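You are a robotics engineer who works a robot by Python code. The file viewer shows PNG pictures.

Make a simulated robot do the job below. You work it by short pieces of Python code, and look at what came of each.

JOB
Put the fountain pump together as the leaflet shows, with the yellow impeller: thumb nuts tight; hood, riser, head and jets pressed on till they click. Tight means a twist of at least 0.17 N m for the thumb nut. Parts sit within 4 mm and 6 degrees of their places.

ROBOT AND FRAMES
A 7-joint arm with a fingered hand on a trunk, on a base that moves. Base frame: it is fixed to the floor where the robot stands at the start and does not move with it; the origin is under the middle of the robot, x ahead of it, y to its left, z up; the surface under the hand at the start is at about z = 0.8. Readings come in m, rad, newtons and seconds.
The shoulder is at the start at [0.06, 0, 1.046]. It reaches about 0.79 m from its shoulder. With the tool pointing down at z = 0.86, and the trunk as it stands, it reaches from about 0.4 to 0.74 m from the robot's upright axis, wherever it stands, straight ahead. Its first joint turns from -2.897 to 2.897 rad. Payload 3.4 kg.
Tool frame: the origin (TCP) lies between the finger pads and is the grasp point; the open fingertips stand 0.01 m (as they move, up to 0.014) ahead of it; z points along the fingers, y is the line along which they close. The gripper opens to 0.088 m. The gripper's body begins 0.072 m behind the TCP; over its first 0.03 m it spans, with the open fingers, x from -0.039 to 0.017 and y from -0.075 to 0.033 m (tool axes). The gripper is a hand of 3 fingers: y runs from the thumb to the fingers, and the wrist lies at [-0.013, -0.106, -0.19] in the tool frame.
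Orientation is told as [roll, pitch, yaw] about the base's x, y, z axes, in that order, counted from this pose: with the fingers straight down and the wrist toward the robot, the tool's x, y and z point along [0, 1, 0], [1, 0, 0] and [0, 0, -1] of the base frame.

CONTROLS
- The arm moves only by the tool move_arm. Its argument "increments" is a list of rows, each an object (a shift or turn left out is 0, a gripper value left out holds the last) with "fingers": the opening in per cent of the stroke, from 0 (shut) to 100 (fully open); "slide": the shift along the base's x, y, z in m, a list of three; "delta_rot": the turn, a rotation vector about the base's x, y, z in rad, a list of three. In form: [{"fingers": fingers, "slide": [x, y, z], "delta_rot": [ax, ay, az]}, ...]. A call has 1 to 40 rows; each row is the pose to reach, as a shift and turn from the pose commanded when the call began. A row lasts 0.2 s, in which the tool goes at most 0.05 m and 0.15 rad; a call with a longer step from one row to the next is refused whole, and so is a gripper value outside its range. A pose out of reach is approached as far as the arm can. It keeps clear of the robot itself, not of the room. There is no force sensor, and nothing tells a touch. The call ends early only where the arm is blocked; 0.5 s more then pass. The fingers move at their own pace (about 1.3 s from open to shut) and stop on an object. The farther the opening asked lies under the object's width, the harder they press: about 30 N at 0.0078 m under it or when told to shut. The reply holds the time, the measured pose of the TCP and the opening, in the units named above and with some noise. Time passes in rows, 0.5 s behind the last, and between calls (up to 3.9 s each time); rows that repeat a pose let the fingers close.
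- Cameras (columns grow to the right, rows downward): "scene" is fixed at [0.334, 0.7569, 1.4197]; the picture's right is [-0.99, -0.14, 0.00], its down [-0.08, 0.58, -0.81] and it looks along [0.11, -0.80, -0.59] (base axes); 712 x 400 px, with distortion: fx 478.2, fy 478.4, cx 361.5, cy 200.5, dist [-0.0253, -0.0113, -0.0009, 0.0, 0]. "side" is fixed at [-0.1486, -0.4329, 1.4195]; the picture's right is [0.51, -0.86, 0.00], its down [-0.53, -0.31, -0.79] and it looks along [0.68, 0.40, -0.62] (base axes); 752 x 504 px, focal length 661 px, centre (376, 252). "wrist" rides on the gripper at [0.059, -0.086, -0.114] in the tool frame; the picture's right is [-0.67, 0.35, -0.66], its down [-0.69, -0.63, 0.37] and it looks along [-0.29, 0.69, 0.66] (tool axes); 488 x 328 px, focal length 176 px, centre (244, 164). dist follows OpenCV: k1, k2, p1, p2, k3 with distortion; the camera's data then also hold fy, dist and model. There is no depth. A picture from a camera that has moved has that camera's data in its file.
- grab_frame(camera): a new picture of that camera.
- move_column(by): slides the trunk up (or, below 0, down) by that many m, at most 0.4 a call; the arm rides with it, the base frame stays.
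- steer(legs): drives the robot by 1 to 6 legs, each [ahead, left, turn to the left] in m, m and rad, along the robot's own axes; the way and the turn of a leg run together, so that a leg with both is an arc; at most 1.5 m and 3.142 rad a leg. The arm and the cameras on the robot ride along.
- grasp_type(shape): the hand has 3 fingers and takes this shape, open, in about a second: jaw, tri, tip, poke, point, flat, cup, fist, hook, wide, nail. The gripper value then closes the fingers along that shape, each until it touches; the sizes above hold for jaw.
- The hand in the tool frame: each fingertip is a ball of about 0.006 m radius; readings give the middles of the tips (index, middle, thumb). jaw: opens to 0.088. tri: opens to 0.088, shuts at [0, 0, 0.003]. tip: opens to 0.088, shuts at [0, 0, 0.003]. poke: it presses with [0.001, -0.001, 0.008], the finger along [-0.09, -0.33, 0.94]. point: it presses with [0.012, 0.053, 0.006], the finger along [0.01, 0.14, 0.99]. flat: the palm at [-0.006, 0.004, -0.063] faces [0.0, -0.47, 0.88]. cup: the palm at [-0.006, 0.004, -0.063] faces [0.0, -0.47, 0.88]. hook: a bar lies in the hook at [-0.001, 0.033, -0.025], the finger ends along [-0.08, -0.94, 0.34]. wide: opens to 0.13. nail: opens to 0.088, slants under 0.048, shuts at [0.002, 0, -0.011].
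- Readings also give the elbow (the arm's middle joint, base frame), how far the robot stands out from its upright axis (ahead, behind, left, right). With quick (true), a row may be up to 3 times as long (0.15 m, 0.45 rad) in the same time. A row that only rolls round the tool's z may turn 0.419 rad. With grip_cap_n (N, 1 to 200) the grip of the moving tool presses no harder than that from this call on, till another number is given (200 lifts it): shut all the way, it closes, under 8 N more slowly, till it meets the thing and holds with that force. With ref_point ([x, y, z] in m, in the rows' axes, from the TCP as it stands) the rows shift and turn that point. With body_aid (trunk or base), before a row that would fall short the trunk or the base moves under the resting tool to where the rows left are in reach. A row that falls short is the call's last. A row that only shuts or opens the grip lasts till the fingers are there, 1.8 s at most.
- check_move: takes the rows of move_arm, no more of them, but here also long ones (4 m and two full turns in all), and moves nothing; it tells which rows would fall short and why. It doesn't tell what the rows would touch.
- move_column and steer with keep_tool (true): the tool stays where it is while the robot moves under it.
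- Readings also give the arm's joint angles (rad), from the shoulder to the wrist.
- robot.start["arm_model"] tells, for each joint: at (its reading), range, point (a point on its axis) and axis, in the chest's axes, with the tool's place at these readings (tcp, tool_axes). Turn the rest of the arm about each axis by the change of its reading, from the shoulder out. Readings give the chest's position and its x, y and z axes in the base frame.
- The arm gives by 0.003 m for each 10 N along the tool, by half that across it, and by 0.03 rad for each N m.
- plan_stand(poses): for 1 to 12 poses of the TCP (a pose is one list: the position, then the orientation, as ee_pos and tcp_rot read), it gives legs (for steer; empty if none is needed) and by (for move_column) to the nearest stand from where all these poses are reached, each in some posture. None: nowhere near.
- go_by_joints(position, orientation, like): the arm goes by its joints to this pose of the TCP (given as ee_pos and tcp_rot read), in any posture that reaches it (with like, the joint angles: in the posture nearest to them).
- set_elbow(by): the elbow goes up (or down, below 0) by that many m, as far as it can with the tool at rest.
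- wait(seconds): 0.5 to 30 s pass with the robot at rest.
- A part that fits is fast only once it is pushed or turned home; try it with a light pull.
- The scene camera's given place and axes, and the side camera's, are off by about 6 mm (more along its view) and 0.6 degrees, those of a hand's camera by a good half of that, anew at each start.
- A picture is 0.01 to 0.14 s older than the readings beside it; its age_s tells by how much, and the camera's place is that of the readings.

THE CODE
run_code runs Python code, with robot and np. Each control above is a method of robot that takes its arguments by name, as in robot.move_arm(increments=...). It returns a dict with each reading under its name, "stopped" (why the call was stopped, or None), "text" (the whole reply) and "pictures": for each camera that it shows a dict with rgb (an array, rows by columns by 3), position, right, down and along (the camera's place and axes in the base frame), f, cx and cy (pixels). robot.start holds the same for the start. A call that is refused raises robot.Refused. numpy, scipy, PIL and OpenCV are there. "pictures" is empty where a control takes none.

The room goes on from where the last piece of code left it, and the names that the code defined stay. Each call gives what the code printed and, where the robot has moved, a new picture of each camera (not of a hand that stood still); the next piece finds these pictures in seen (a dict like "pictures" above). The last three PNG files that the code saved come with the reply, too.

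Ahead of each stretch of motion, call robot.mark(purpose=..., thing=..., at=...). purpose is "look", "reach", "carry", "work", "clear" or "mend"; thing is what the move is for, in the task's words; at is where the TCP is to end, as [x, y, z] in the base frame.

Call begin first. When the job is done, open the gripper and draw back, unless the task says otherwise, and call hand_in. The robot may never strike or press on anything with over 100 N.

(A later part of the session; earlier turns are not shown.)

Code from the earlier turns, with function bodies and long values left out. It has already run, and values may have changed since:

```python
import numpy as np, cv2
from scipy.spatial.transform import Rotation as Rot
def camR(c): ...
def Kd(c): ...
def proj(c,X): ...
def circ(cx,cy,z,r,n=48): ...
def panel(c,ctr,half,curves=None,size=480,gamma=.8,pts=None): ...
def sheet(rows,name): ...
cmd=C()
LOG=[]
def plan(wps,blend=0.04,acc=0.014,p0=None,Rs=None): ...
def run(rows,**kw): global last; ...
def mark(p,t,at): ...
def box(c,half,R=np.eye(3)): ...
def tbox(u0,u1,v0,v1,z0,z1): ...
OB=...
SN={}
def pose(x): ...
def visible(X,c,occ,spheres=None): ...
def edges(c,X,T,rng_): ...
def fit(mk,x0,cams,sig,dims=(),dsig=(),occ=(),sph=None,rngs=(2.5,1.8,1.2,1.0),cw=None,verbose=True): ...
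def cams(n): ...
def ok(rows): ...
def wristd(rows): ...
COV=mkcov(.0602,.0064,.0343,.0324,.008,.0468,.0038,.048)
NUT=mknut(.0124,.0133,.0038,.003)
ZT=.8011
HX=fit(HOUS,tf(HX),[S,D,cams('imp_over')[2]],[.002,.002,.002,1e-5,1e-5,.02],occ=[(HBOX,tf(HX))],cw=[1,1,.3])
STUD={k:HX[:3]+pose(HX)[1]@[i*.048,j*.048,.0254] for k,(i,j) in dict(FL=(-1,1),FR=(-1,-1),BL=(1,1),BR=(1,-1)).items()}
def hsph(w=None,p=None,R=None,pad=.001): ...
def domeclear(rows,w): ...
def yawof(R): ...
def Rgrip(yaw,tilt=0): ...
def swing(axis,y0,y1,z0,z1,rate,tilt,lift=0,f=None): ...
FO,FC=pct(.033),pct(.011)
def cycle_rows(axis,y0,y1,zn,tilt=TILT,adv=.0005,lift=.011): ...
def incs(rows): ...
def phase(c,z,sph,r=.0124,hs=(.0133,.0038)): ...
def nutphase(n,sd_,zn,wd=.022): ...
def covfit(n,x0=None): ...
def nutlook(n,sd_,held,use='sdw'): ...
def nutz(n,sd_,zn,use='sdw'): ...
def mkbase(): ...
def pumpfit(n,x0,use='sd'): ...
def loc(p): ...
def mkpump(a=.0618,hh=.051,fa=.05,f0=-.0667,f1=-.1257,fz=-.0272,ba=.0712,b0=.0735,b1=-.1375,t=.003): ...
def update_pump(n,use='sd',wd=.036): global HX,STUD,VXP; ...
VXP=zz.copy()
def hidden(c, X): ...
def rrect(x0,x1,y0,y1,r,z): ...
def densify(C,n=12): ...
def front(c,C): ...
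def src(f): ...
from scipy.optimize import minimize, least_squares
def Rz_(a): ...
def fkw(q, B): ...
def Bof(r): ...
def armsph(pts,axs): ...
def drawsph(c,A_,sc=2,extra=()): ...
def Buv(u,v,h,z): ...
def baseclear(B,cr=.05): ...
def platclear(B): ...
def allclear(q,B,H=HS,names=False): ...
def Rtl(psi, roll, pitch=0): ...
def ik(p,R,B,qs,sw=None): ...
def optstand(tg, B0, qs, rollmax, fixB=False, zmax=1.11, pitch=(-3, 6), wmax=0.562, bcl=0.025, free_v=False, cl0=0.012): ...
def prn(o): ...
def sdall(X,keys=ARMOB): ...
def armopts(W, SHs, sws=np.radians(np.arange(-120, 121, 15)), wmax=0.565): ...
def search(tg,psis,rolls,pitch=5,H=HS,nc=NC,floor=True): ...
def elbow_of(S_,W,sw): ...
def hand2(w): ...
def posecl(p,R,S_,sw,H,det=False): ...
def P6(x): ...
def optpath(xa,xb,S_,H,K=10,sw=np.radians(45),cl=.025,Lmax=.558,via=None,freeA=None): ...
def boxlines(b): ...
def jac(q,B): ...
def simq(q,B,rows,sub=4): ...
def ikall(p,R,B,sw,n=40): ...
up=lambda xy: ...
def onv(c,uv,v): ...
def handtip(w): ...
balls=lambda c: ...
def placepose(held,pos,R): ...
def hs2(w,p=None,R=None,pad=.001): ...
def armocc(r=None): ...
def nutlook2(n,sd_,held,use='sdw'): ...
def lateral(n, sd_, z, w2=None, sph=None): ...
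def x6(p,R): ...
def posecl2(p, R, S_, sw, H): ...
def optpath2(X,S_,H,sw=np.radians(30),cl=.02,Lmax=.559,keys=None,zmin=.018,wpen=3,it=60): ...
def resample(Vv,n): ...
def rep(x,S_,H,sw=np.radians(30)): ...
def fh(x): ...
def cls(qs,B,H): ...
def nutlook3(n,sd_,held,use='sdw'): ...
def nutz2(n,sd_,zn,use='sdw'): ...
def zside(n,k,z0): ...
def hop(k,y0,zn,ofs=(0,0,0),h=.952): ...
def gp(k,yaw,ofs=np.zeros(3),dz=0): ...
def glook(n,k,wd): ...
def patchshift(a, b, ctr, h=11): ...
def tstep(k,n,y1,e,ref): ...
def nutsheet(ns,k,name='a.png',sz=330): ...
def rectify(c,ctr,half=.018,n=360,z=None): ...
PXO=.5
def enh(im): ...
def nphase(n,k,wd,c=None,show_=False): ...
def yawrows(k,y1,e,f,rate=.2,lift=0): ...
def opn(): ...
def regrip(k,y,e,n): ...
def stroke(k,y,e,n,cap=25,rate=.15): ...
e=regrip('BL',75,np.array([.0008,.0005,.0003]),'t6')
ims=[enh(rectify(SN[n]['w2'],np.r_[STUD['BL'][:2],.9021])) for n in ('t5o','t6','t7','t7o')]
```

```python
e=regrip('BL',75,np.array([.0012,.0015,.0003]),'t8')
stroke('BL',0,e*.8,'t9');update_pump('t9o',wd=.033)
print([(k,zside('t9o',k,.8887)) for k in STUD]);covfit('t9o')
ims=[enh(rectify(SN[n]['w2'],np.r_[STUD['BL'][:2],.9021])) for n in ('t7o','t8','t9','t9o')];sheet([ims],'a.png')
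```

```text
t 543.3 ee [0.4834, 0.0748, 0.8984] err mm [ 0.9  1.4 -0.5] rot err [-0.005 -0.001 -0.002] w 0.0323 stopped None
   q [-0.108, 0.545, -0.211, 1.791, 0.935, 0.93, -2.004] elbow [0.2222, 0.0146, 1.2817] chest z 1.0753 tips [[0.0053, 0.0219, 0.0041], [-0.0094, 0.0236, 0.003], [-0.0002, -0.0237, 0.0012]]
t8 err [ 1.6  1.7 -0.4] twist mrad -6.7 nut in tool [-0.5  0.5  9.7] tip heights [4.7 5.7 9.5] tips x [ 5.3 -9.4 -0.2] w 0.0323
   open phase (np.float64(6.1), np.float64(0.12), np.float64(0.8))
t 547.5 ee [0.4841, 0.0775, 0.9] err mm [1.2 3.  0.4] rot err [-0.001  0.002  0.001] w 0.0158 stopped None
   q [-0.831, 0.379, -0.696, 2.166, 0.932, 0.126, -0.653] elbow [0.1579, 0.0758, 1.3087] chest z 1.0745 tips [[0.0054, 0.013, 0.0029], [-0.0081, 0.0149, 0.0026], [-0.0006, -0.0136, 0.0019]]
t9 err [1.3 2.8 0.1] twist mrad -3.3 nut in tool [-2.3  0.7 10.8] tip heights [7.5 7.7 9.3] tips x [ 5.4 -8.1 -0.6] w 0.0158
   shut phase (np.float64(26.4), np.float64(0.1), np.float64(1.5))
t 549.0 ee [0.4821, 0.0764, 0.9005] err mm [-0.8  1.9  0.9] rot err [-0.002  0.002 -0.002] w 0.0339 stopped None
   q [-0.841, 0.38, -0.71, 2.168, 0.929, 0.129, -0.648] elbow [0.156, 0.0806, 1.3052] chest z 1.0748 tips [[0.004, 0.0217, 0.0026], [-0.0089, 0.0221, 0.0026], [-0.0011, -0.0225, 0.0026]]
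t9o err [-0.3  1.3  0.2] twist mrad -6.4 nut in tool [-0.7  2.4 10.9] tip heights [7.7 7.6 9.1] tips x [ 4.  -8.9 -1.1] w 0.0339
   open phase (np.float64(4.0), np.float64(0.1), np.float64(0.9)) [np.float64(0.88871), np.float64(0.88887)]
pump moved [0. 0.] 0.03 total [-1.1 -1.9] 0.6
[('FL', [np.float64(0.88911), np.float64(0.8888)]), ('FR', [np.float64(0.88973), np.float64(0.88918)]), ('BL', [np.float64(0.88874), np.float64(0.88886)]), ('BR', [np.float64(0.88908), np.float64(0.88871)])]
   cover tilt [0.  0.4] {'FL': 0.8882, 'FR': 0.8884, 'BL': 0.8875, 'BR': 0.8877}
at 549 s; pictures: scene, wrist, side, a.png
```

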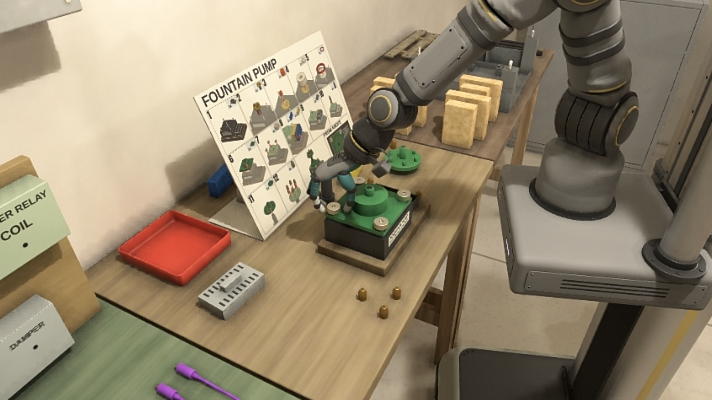

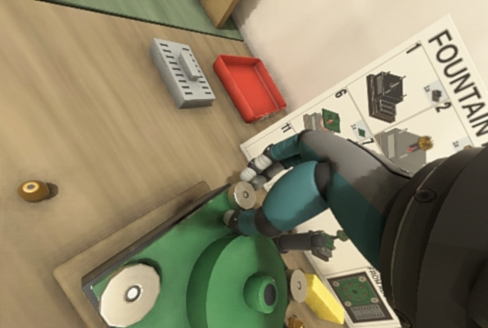

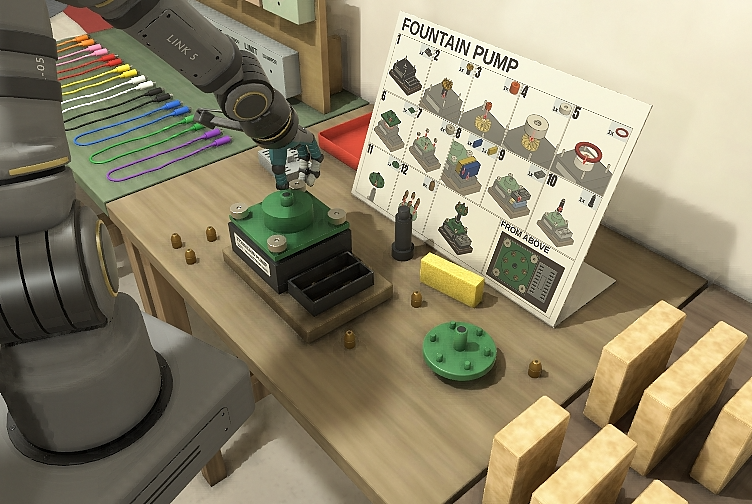

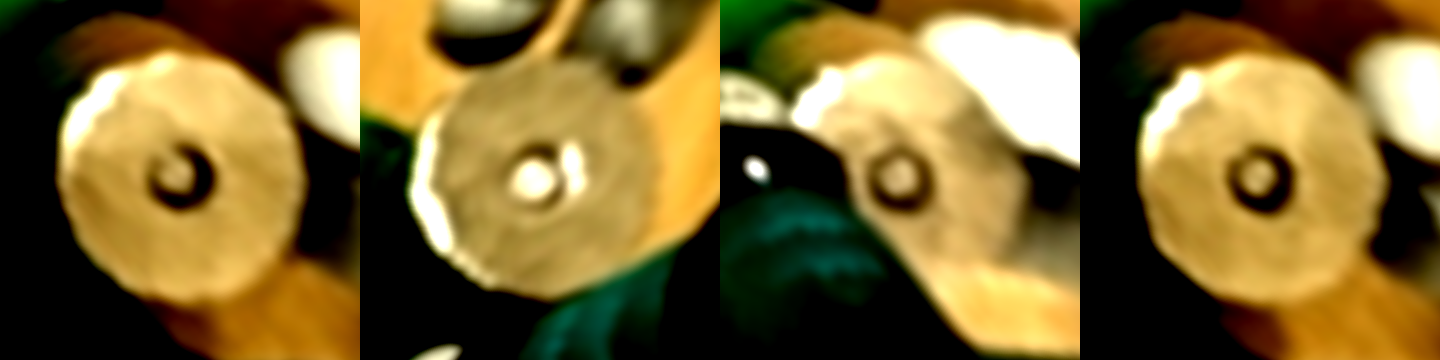

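```python
def dzcmp(na,nb,k,j=1,z=.9021,r=.0135):
    a=cams(na)[j];b=cams(nb)[j];ctr=np.r_[STUD[k][:2],z];uv=proj(a,ctr)[0];g=proj(a,ctr+[0,0,.001])[0]-uv
    P_=proj(a,circ(ctr[0],ctr[1],z,r));m=np.zeros(a['rgb'].shape[:2],'uint8');cv2.fillPoly(m,[np.round(P_-.5).astype('int32')],1);ys,xs=np.nonzero(m)
    A=cv2.GaussianBlur(a['rgb'].astype('f'),(0,0),.6);B=cv2.GaussianBlur(b['rgb'].astype('f'),(0,0),.6)
    from scipy.ndimage import map_coordinates
    def f(x):
        v=np.stack([map_coordinates(B[...,c][ys.min()-6:ys.max()+7,xs.min()-6:xs.max()+7],[ys-ys.min()+6+x[1],xs-xs.min()+6+x[0]],order=3) for c in range(3)],1);return (v*x[2]+x[3]-A[ys,xs]).ravel()
    o=least_squares(f,[0,0,1,0],loss='soft_l1',f_scale=3,diff_step=None,x_scale=[.1,.1,.01,1],jac=lambda x:np.stack([(f(x+h)-f(x-h))/(2*h.max()) for h in np.diag([.02,.02,.01,.5])],1))
    return round(o.x[:2]@g/(g@g),3),round(o.x[0],2)
for na,nb in (('t0','t7o'),('t7o','t9o'),('t6','t8')):
    print(na,nb,{k:(dzcmp(na,nb,k,0),dzcmp(na,nb,k,1)) for k in ('BL','BR')})
sheet([[panel(cams(n)[j],STUD['BL']-[0,0,.001],.017,None,400,.7) for n in ('t0','t7o','t9o')] for j in (0,1,2)],'a.png')
```

```text
t0 t7o {'BL': ((np.float64(-0.518), np.float64(0.04)), (np.float64(-0.146), np.float64(-0.18))), 'BR': ((np.float64(0.22), np.float64(-0.27)), (np.float64(-0.029), np.float64(-0.02)))}
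t7o t9o {'BL': ((np.float64(-0.011), np.float64(0.02)), (np.float64(0.018), np.float64(-0.13))), 'BR': ((np.float64(0.064), np.float64(0.32)), (np.float64(0.008), np.float64(-0.0)))}
t6 t8 {'BL': ((np.float64(0.42), np.float64(0.28)), (np.float64(-0.151), np.float64(0.22))), 'BR': ((np.float64(-0.012), np.float64(-0.04)), (np.float64(0.0), np.float64(0.03)))}
at 549 s; pictures: a.png
```

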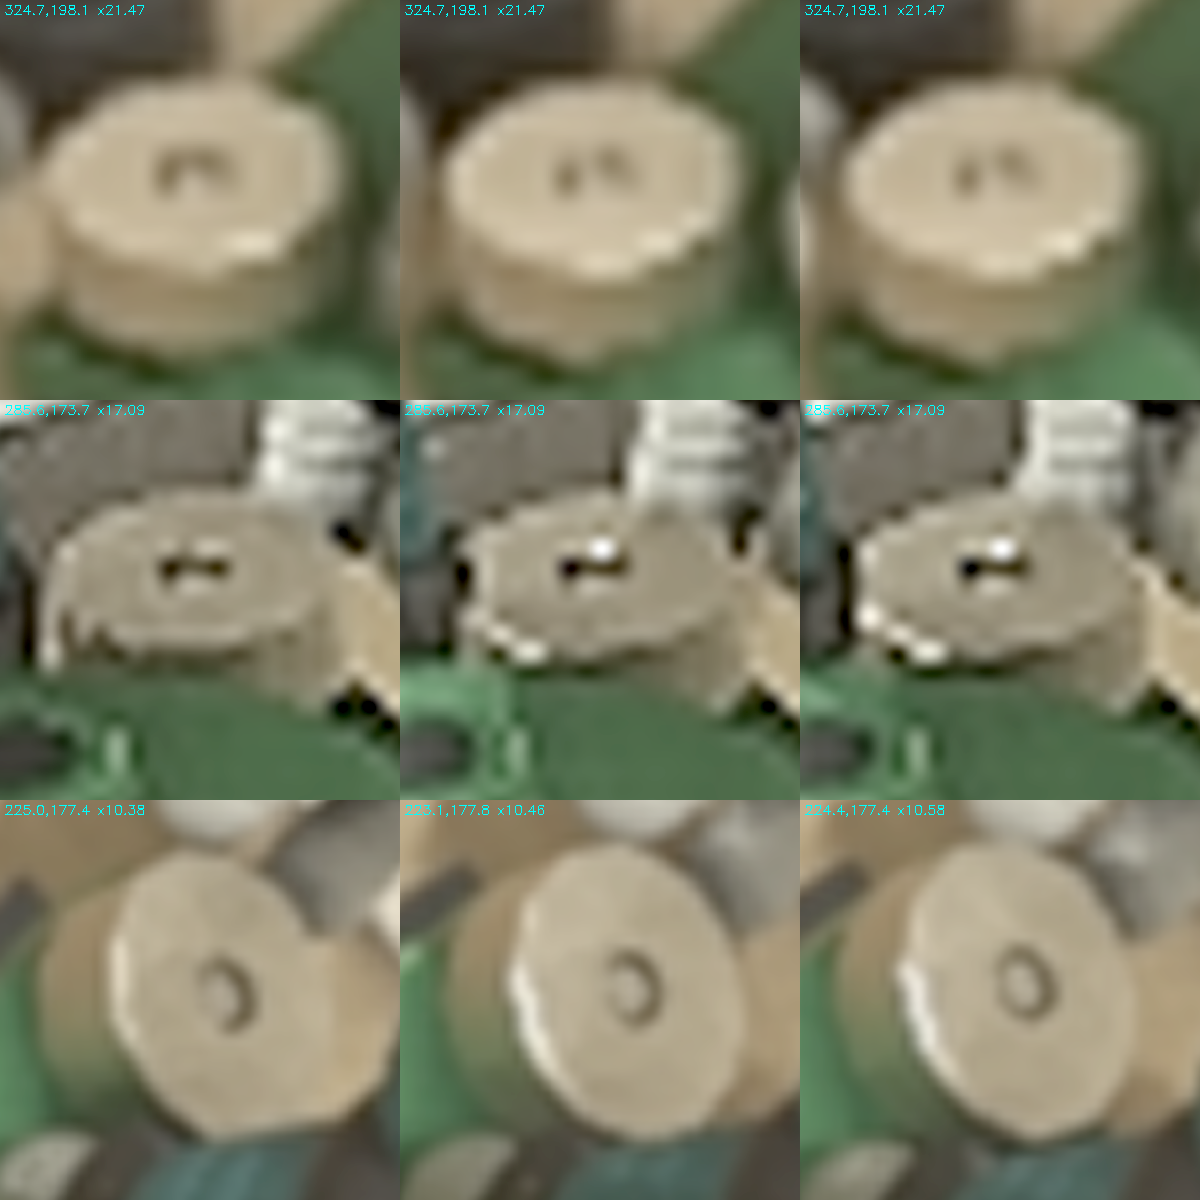

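```python
e=regrip('BL',75,np.array([.0012,.0017,-.0002]),'t10')
stroke('BL',0,e*.7+np.array([.001,.002,.0003])*.3,'t11',cap=30,rate=.36);update_pump('t11o',wd=.033)
print({k:(dzcmp('t9o','t11o',k,0),dzcmp('t9o','t11o',k,1)) for k in ('BL','BR')})
sheet([[panel(cams(n)[j],STUD['BL']-[0,0,.001],.017,None,330,.7) for n in ('t9o','t11','t11o')] for j in (0,1,2)],'a.png')
```

```text
t 550.9 ee [0.4834, 0.0733, 0.9007] err mm [0.9 0.  1.3] rot err [ 0.004 -0.005 -0.001] w 0.0342 stopped None
   q [-0.063, 0.538, -0.161, 1.798, 0.92, 0.918, -2.004] elbow [0.2232, 0.0082, 1.2792] chest z 1.0753 tips [[0.004, 0.0217, 0.0026], [-0.0089, 0.0221, 0.0026], [-0.0006, -0.0227, 0.0019]]
t10 err [1.  0.6 0.4] twist mrad -5.5 nut in tool [-0.7  1.9 10.9] tip heights [7.7 7.6 9.8] tips x [ 4.  -8.9 -0.6] w 0.0342
   open phase (np.float64(6.8), np.float64(0.04), np.float64(2.4))
t 553.9 ee [0.4844, 0.0805, 0.9] err mm [1.3 5.6 1.1] rot err [ 0.005 -0.006  0.002] w 0.0156 stopped None
   q [-0.792, 0.37, -0.653, 2.168, 0.934, 0.112, -0.66] elbow [0.1578, 0.0735, 1.3081] chest z 1.0751 tips [[0.0057, 0.0103, 0.0013], [-0.0104, 0.0151, 0.0038], [0.0059, -0.0107, 0.001]]
t11 err [1.3 5.6 0.5] twist mrad -1.4 nut in tool [-5.5  0.4 10.5] tip heights [9.1 6.3 9.9] tips x [  5.7 -10.4   5.9] w 0.0156
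   shut phase (np.float64(15.2), np.float64(0.15), np.float64(1.3))
t 555.3 ee [0.484, 0.0748, 0.9005] err mm [ 0.9 -0.1  1.6] rot err [ 0.003 -0.004 -0.001] w 0.0345 stopped None
   q [-0.791, 0.372, -0.66, 2.168, 0.932, 0.112, -0.661] elbow [0.1578, 0.0735, 1.3081] chest z 1.0759 tips [[0.0057, 0.0224, 0.0024], [-0.0091, 0.0213, 0.0024], [0.0012, -0.0232, 0.0023]]
t11o err [0.7 0.3 0.8] twist mrad -4.9 nut in tool [-0.1  1.1 10.8] tip heights [7.8 7.8 9.3] tips x [ 5.7 -9.1  1.2] w 0.0345
   open phase (np.float64(1.9), np.float64(0.08), np.float64(1.0)) [np.float64(0.88868), np.float64(0.88893)]
pump moved [ 0. -0.] 0.0 total [-1.1 -1.9] 0.6
{'BL': ((np.float64(-0.027), np.float64(-0.02)), (np.float64(-0.017), np.float64(0.04))), 'BR': ((np.float64(-0.118), np.float64(-0.13)), (np.float64(0.019), np.float64(-0.01)))}
at 555 s; pictures: scene, wrist, side, a.png
```

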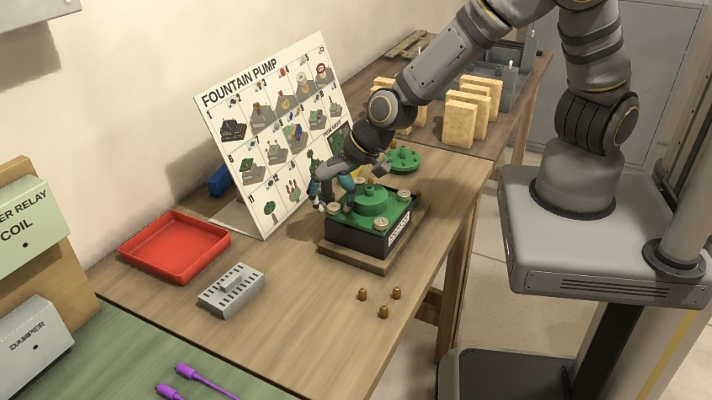

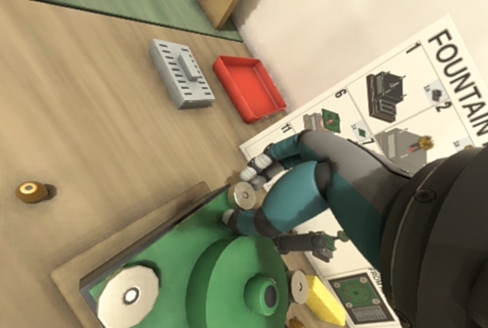

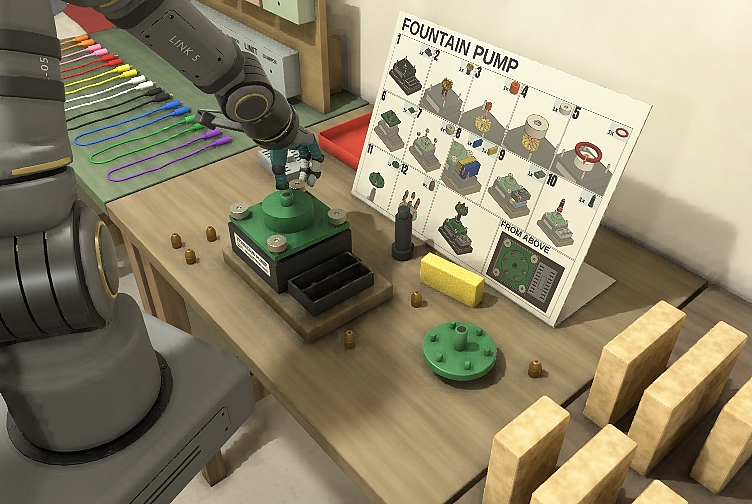

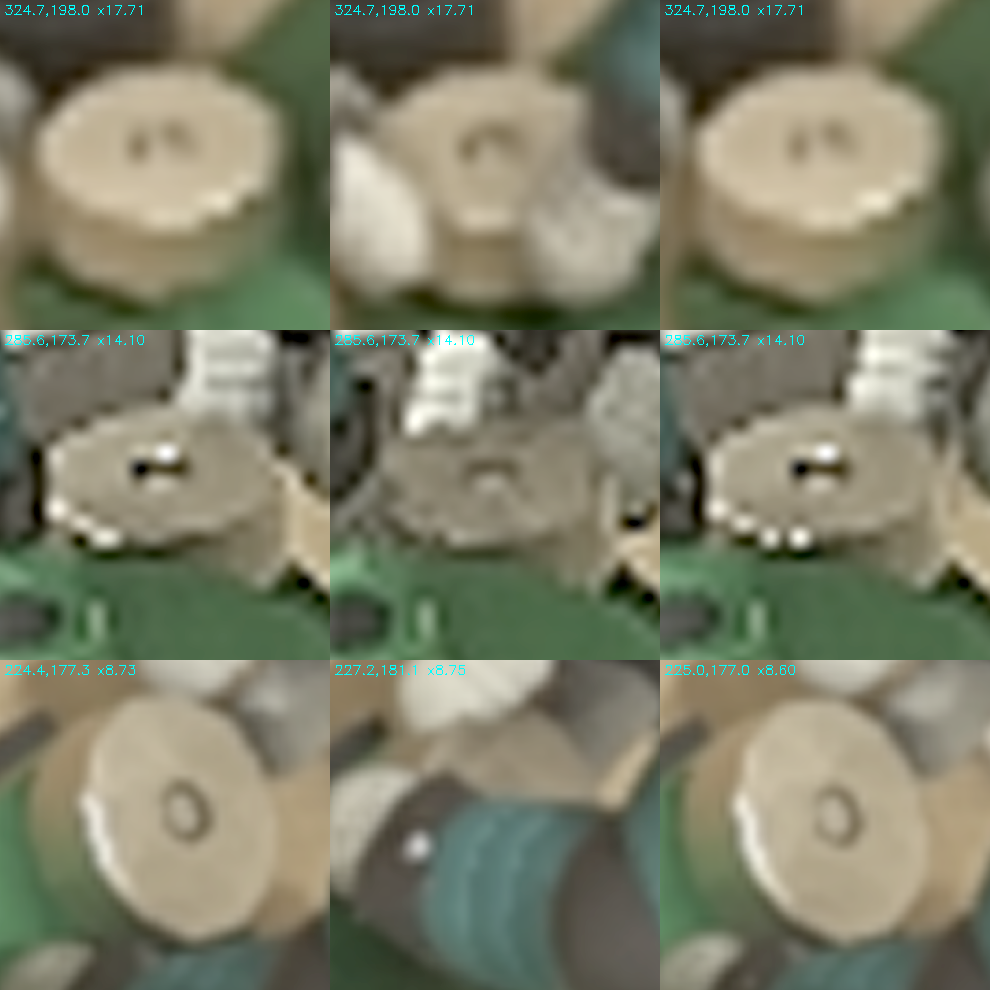

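```python
def hop2(k,y0,e,n,h=.95):
    pe,Re=gp(k,y0,e);y1=yawof(cmd.R);y1+=360*round((y0-y1)/360) if abs(y0-y1)>300 else 0
    rows=plan([dict(p=np.r_[cmd.p[:2],h-.014],v=.03,b=.015),dict(p=np.r_[(cmd.p[:2]+pe[:2])/2,h],R=Rgrip((y1+y0)/2,4)),dict(p=np.r_[pe[:2],h-.018],R=Re,b=.012),dict(p=pe,v=.012)])
    print(len(rows),'dome',domeclear(rows,.033).min(),wristd(rows));assert ok(rows) and domeclear(rows,.033).min()>=0
    mark('reach','thumb nut',pe);run(rows);e2=glook(n,k,.033);print('   open phase',nphase(n,k,.033),zside(n,k,.8888));mark('work','thumb nut',pe);return e2
T2=1
e=hop2('FR',152,np.array([.0007,.001,.0015]),'u0')
stroke('FR',78,e*.8,'u1');update_pump('u1o',wd=.033)
sheet([[panel(cams(n)[j],STUD['FR']-[0,0,.001],.02,None,330,.7) for n in ('u0','u1','u1o')] for j in (0,1,2)],'a.png')
```

```text
26 dome 5.0 (np.float64(0.326), np.float64(0.403))
t 561.0 ee [0.3622, 0.0169, 0.8979] err mm [1.2 1.2 0.2] rot err [ 0.001 -0.005 -0.003] w 0.0343 stopped None
   q [-0.332, 0.557, -0.463, 1.852, 0.445, 1.428, -3.004] elbow [0.2185, 0.0424, 1.2791] chest z 1.0761 tips [[0.0046, 0.0219, 0.0035], [-0.0091, 0.0213, 0.0024], [0.0005, -0.0236, 0.0019]]
u0 err [ 2.2  3.2 -1. ] twist mrad -6.3 nut in tool [1.8 0.8 7.6] tip heights [4.  5.1 6.4] tips x [ 4.6 -9.1  0.5] w 0.0343
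   open phase (np.float64(22.3), np.float64(0.07), np.float64(1.2)) [np.float64(0.88967), np.float64(0.88918)]
t 564.4 ee [0.3587, 0.0165, 0.8994] err mm [-0.3  1.7 -0.6] rot err [ 0.    -0.     0.003] w 0.0168 stopped None
   q [-0.288, 0.279, -0.62, 2.274, 0.984, 1.014, -2.391] elbow [0.1598, 0.0108, 1.3173] chest z 1.0751 tips [[0.0051, 0.0141, 0.0028], [-0.0088, 0.0158, 0.0028], [-0.0022, -0.0142, 0.0023]]
u1 err [-0.4  1.9 -0.5] twist mrad -1.2 nut in tool [-2.8  1.7 10.6] tip heights [7.8 7.8 8.7] tips x [ 5.1 -8.8 -2.2] w 0.0168
   shut phase (np.float64(17.9), np.float64(0.18), np.float64(0.6))
t 565.7 ee [0.3595, 0.0148, 0.8996] err mm [ 0.5  0.  -0.4] rot err [-0.002 -0.002  0.001] w 0.0338 stopped None
   q [-0.288, 0.279, -0.62, 2.271, 0.983, 1.014, -2.388] elbow [0.1598, 0.0108, 1.3173] chest z 1.0751 tips [[0.005, 0.0234, 0.0033], [-0.0088, 0.0221, 0.0041], [-0.0005, -0.0225, 0.0025]]
u1o err [ 1.8  0.8 -0.6] twist mrad -1.5 nut in tool [-0.3  2.4 10.4] tip heights [7.  6.2 8.6] tips x [ 5.  -8.8 -0.5] w 0.0338
   open phase (np.float64(19.0), np.float64(0.1), np.float64(0.6)) [np.float64(0.8884), np.float64(0.889)]
pump moved [0.1 0.1] -0.0 total [-1.  -1.8] 0.6
at 566 s; pictures: scene, wrist, side, a.png
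```

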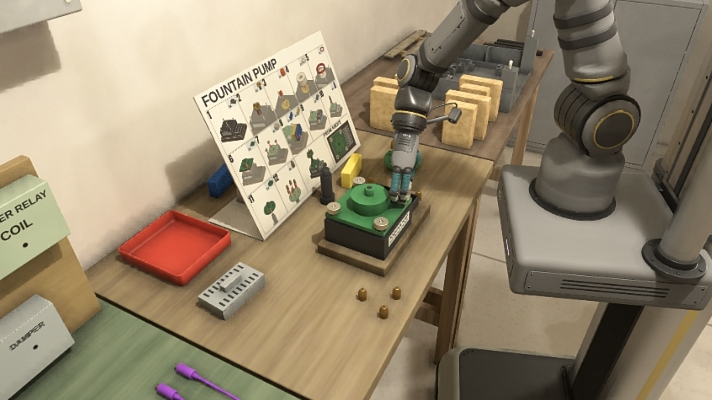

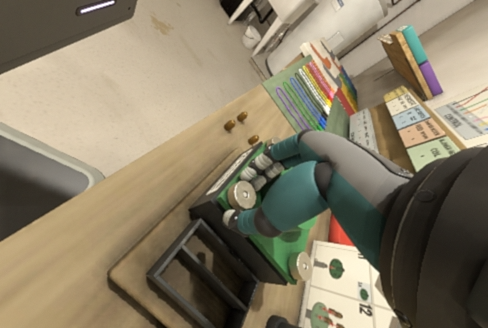

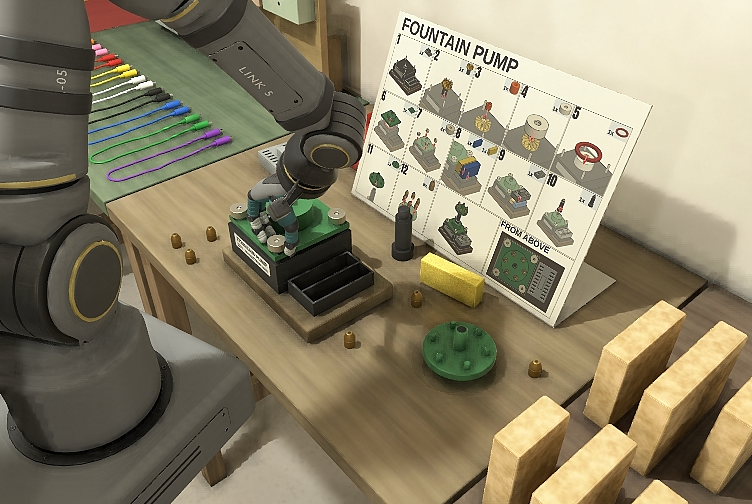

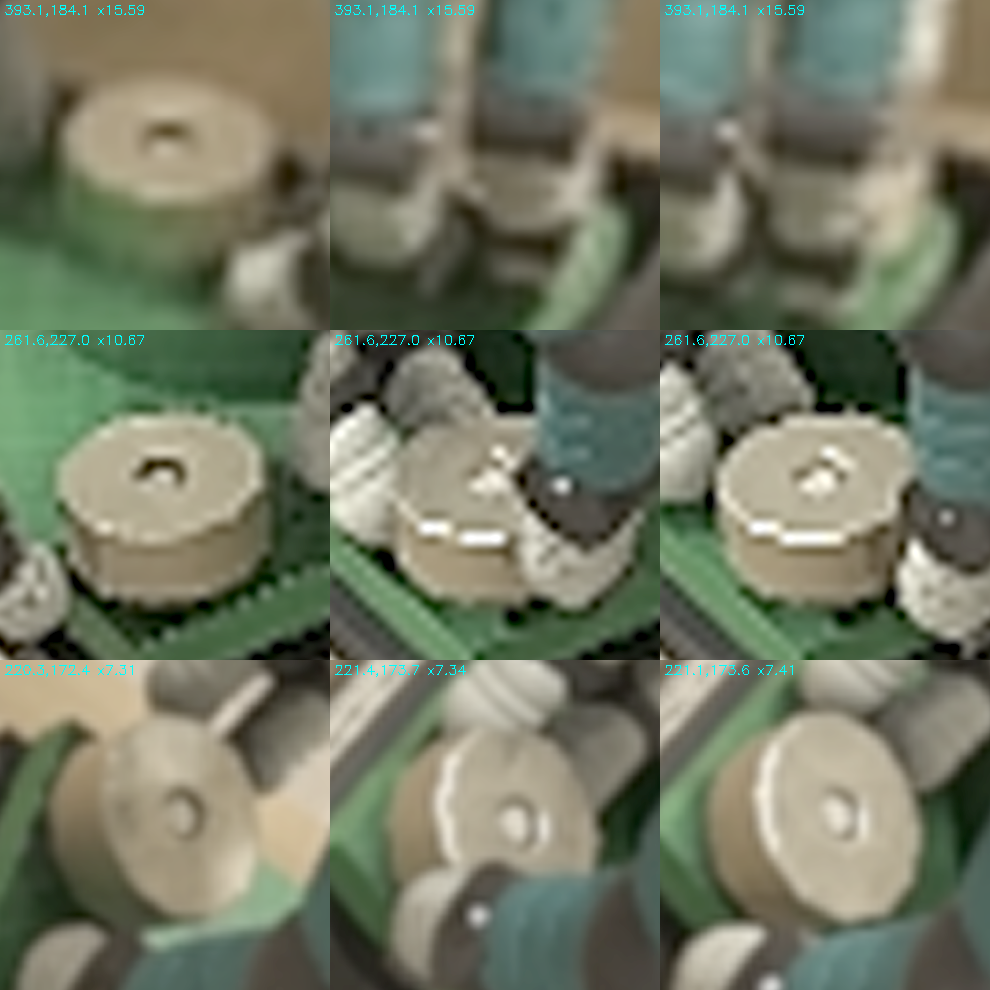

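```python
e=regrip('FR',126,np.array([.0015,.0015,-.0006]),'u2')
stroke('FR',78,e*.6+np.array([.0015,.0008,-.0006])*.4,'u3',cap=30,rate=.3);update_pump('u3o',wd=.033)
print({k:(dzcmp('u1o','u3o',k,0),dzcmp('u1o','u3o',k,1)) for k in ('FR','BR')})
sheet([[panel(cams(n)[j],STUD['FR']-[0,0,.001],.018,None,380,.7) for n in ('u1o','u3','u3o')] for j in (1,2)],'a.png')
```

```text
t 567.3 ee [0.362, 0.0157, 0.9004] err mm [2.2 0.3 0.6] rot err [-0.003 -0.001  0.001] w 0.0342 stopped None
   q [-0.29, 0.492, -0.525, 1.957, 0.642, 1.353, -2.78] elbow [0.21, 0.0282, 1.2914] chest z 1.0756 tips [[0.005, 0.0234, 0.0033], [-0.0088, 0.0221, 0.0041], [-0.0005, -0.0225, 0.0025]]
u2 err [1.8 0.7 0.5] twist mrad -3.3 nut in tool [-1.   1.5 11.3] tip heights [7.8 7.  9.4] tips x [ 5.  -8.8 -0.5] w 0.0342
   open phase (np.float64(17.3), np.float64(0.07), np.float64(1.2))
t 569.5 ee [0.3605, 0.0182, 0.8996] err mm [1.4 1.5 0.5] rot err [-0.002  0.002  0.005] w 0.0153 stopped None
   q [-0.265, 0.278, -0.59, 2.271, 0.976, 1.007, -2.382] elbow [0.1579, 0.0102, 1.3163] chest z 1.0751 tips [[0.005, 0.0129, 0.003], [-0.0094, 0.0139, 0.0031], [-0.0055, -0.0153, 0.0015]]
u3 err [1.2 1.2 0.2] twist mrad 3.6 nut in tool [-1.3  0.3 10.3] tip heights [7.4 7.2 9.3] tips x [ 5.  -9.4 -5.5] w 0.0153
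   shut phase (np.float64(22.1), np.float64(0.02), np.float64(5.3))
t 570.9 ee [0.3598, 0.0171, 0.9009] err mm [0.7 0.4 1.8] rot err [-0.001  0.001 -0.003] w 0.0337 stopped None
   q [-0.267, 0.272, -0.592, 2.274, 0.977, 1.004, -2.377] elbow [0.1544, 0.0118, 1.3207] chest z 1.0751 tips [[0.0047, 0.0222, 0.0021], [-0.009, 0.0223, 0.0024], [0.0001, -0.0237, 0.0024]]
u3o err [1.1 0.8 1.1] twist mrad -3.4 nut in tool [-1.3  0.7 11.3] tip heights [9.  8.7 9.5] tips x [ 4.7 -9.   0.1] w 0.0337
   open phase (np.float64(25.4), np.float64(0.08), np.float64(0.7)) [np.float64(0.88786), np.float64(0.88896)]
pump moved [-0.  0.] 0.0 total [-1.1 -1.8] 0.61
{'FR': ((np.float64(-0.75), np.float64(0.38)), (np.float64(0.067), np.float64(-0.05))), 'BR': ((np.float64(-0.034), np.float64(0.01)), (np.float64(-0.011), np.float64(-0.01)))}
at 571 s; pictures: scene, wrist, side, a.png
```

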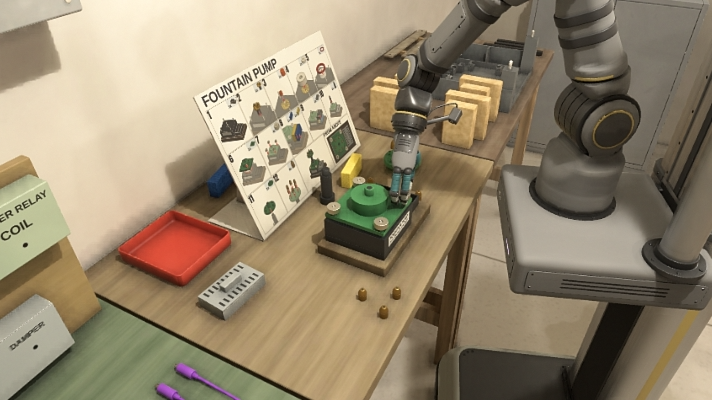

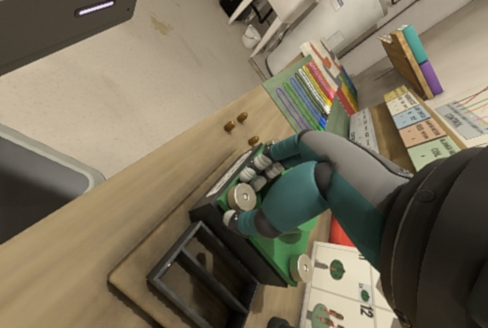

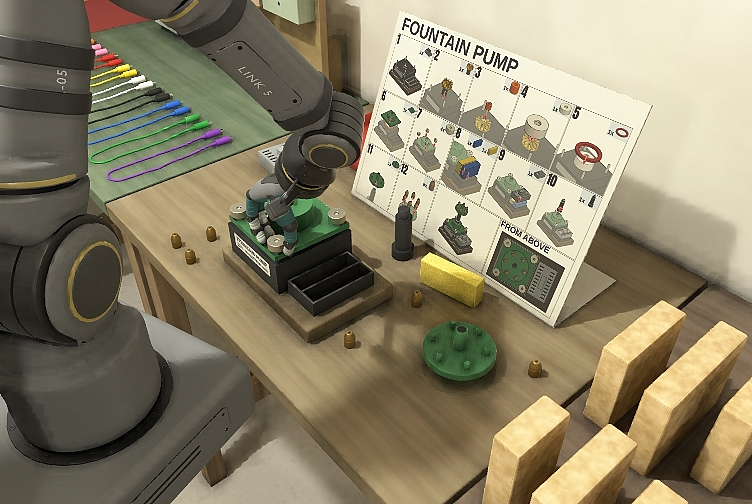

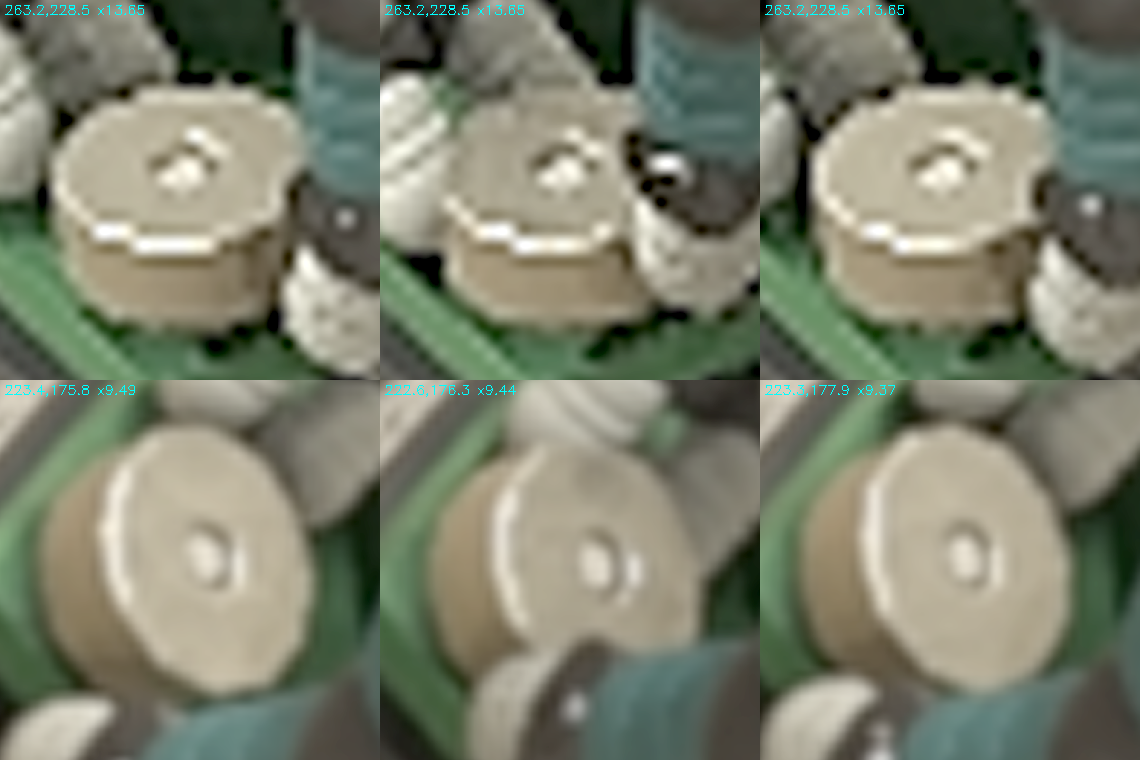

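```python
def depthmodel(c,uv):
    K,dd=Kd(c);n=cv2.undistortPoints(uv.reshape(-1,1,2).astype('d'),K,dd)[:,0];v=np.c_[n,np.ones(len(n))]@camR(c);p=np.array(c['position']);T=np.full(len(uv),2.5)
    Rp=pose(HX)[1]
    bs=[tbox(.243,.824,-1.2,1.5,.76,ZT),box([0,0,-.05],[5,5,.05]),OB['wall'],OB['leaflet'],box([HX[0],HX[1],.855],[.061,.061,.033],Rp),box([HX[0],HX[1],.90],[.028,.028,.014],Rp),box(np.r_[HX[:2],.811]+Rp@[0,-.032,0],[.071,.105,.01],Rp),box(np.r_[HX[:2],.835]+Rp@[0,-.096,0],[.05,.03,.013],Rp),box([.03,.05,.888],[.148,.15,.028])]
    for b in bs:
        o=(p-b[0])@b[2];dv=v@b[2];t1=(-b[1]-o)/dv;t2=(b[1]-o)/dv;tn=np.minimum(t1,t2).max(1);tf_=np.maximum(t1,t2).min(1);h=(tn<tf_)&(tn>0);T=np.where(h,np.minimum(T,tn),T)
    return p+v*T[:,None]
def relmove(na,nb):
    a=SN[na].get('w2') or cams(na)[2];b=cams(nb)[2];A=cv2.cvtColor(a['rgb'],cv2.COLOR_RGB2GRAY);B=cv2.cvtColor(b['rgb'],cv2.COLOR_RGB2GRAY)
    m=np.full(A.shape,255,'uint8');cv2.fillPoly(m,[np.array([[205,165],[290,115],[420,135],[488,130],[488,328],[355,328],[320,235],[215,250]])],0)
    pts=cv2.goodFeaturesToTrack(A,400,.004,6,mask=m);q,st_,er=cv2.calcOpticalFlowPyrLK(A,B,pts,None,winSize=(11,11),maxLevel=2,criteria=(3,50,.001))
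    g=st_[:,0]==1;pa=pts[g,0]+.5;pb=q[g,0]+.5;X=depthmodel(a,pa);p0=SN[na]['p']
    f=lambda x:(proj(a,(X-p0-x[:3])@Rot.from_rotvec(x[3:]).as_matrix()+p0)-pb).ravel()
    o=least_squares(f,np.zeros(6),loss='cauchy',f_scale=.1,x_scale=1e-3);R=SN[na]['R']
    return (o.x[:3]@R*1e3).round(1),(o.x[3:]*1e3).round(1),np.median(np.abs(o.fun)).round(2)
for n in ('t5','t7','t9','t11','u1','u3'): print(n,'open->shut shift (tool mm), turn (base mrad)',relmove(n+'o',n),'thumb x',SN[n]['r']['fingertips'][2][0])
print('n2',relmove('n2_open','n2_c9'))
```

```text
t5 open->shut shift (tool mm), turn (base mrad) (array([-0.3,  0.1,  0.7]), array([0.5, 0.4, 1.1]), np.float64(0.06)) thumb x -0.0005
t7 open->shut shift (tool mm), turn (base mrad) (array([-0.6, -0.4, -0.2]), array([ 0.7, -1.4, -3.7]), np.float64(0.08)) thumb x -0.0013
t9 open->shut shift (tool mm), turn (base mrad) (array([1.8, 1.2, 0.4]), array([ 1.4, -1.2,  3. ]), np.float64(0.18)) thumb x -0.0006
t11 open->shut shift (tool mm), turn (base mrad) (array([ 5.2,  0.5, -0.4]), array([ 5.3, -0.8,  2.6]), np.float64(0.18)) thumb x 0.0059
u1 open->shut shift (tool mm), turn (base mrad) (array([1.7, 0.5, 0.7]), array([2.5, 2.1, 0.7]), np.float64(0.22)) thumb x -0.0022
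u3 open->shut shift (tool mm), turn (base mrad) (array([-0.4, -0.2,  0.8]), array([-0.2,  0.6,  6.7]), np.float64(0.24)) thumb x -0.0055
n2 (array([ 5.4,  1.2, -0.1]), array([ 7.3, -1.1,  2.6]), np.float64(0.17))
at 571 s; pictures: none, as the robot has not moved
```

```python
def wind(k,e,n,first=26,step=9,maxa=53,ylim=None):
    y0=yawof(cmd.R);pe,Re=gp(k,y0,e);rows=[(pe,Re,FC)]*4;cp=cmd.p;cmd.p=pe;rr=yawrows(k,y0-first,e,FC,.16);cmd.p=cp;rows+=rr;a=first;i=0;lagp=0
    while True:
        assert ok(rows);r=robot.move_arm(increments=incs(rows),grip_cap_n=30);globals()['last']=r;cmd.p,cmd.R=rows[-1][0].copy(),rows[-1][1].copy();LOG.append((cmd.p.copy(),cmd.R.copy(),r));assert not r['stopped']
        m=f'{n}_{i}';glook(m,k,.02);lag=r['fingertips'][2][0]*1e3;print('    turned',a,'thumb',lag,'phase',nphase(m,k,.02))
        if lag<-6.2 or lag>2.5 or (lag>lagp+2.5 and lagp<-3) or a+step>maxa: break
        lagp=lag;a+=step;i+=1;rows=[(*gp(k,y0-a+step/2,e),FC),(*gp(k,y0-a,e),FC)]
    opn();glook(n+'o',k,.033);print('   open phase',nphase(n+'o',k,.033),'spring-back',relmove(n+'o',m));return m
e=regrip('FR',126,np.array([.0016,.0008,.0006]),'u4')
m=wind('FR',e*.5+np.array([.0014,.0008,.0006])*.5,'u5',maxa=45)
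sheet([[panel(cams(n)[j],STUD['FR']-[0,0,.001],.018,None,380,.7) for n in ('u4',m,'u5o')] for j in (1,2)],'a.png')
```

```text
t 572.4 ee [0.36, 0.0167, 0.8988] err mm [0.3 0.6 0.2] rot err [ 0.001 -0.007  0.001] w 0.0341 stopped None
   q [-0.274, 0.487, -0.503, 1.962, 0.637, 1.342, -2.779] elbow [0.2056, 0.0282, 1.2914] chest z 1.0748 tips [[0.0047, 0.0222, 0.0021], [-0.009, 0.0223, 0.0024], [0.0001, -0.0237, 0.0024]]
u4 err [1.4 1.4 0.1] twist mrad -1.3 nut in tool [-0.6  0.   9.7] tip heights [7.4 7.1 7.9] tips x [ 4.7 -9.   0.1] w 0.0341
   open phase (np.float64(24.4), np.float64(0.12), np.float64(0.6))
u5_0 err [-1.5  0.7  0.1] twist mrad -0.0 nut in tool [-3.7  0.5  9.9] tip heights [8.5 6.  8. ] tips x [ 4.8 -8.8 -3.7] w 0.0163
    turned 26 thumb -3.7 phase (np.float64(23.6), np.float64(0.12), np.float64(0.7))
u5_1 err [-1.   1.2 -0. ] twist mrad 5.6 nut in tool [-3.3  0.4  9.8] tip heights [8.4 6.4 8.2] tips x [ 4.8 -7.7 -1.5] w 0.0165
    turned 35 thumb -1.5 phase (np.float64(11.1), np.float64(0.17), np.float64(0.6))
u5_2 err [-0.9  0.9  0.3] twist mrad 14.8 nut in tool [-3.1  1.1 10.2] tip heights [7.1 7.5 8.8] tips x [ 5.7 -7.5  0. ] w 0.0159
    turned 44 thumb 0.0 phase (np.float64(3.8), np.float64(0.09), np.float64(1.2))
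t 578.4 ee [0.3587, 0.0162, 0.8987] err mm [-0.7 -0.1 -0.2] rot err [-0.001 -0.001  0.005] w 0.0335 stopped None
   q [-0.278, 0.305, -0.606, 2.241, 0.956, 1.051, -2.424] elbow [0.1639, 0.0148, 1.3158] chest z 1.0744 tips [[0.0052, 0.0228, 0.0033], [-0.0095, 0.0237, 0.0035], [0.0005, -0.0227, 0.0013]]
u5o err [ 0.7  0.3 -0.6] twist mrad 1.6 nut in tool [-1.4  1.5  9.3] tip heights [5.8 5.6 8.6] tips x [ 5.2 -9.5  0.5] w 0.0335
   open phase (np.float64(2.3), np.float64(0.09), np.float64(0.6)) spring-back (array([ 1.8,  0.3, -0.1]), array([ 1.7,  1.1, 11.9]), np.float64(0.17))
at 578 s; pictures: scene, wrist, side, a.png
```

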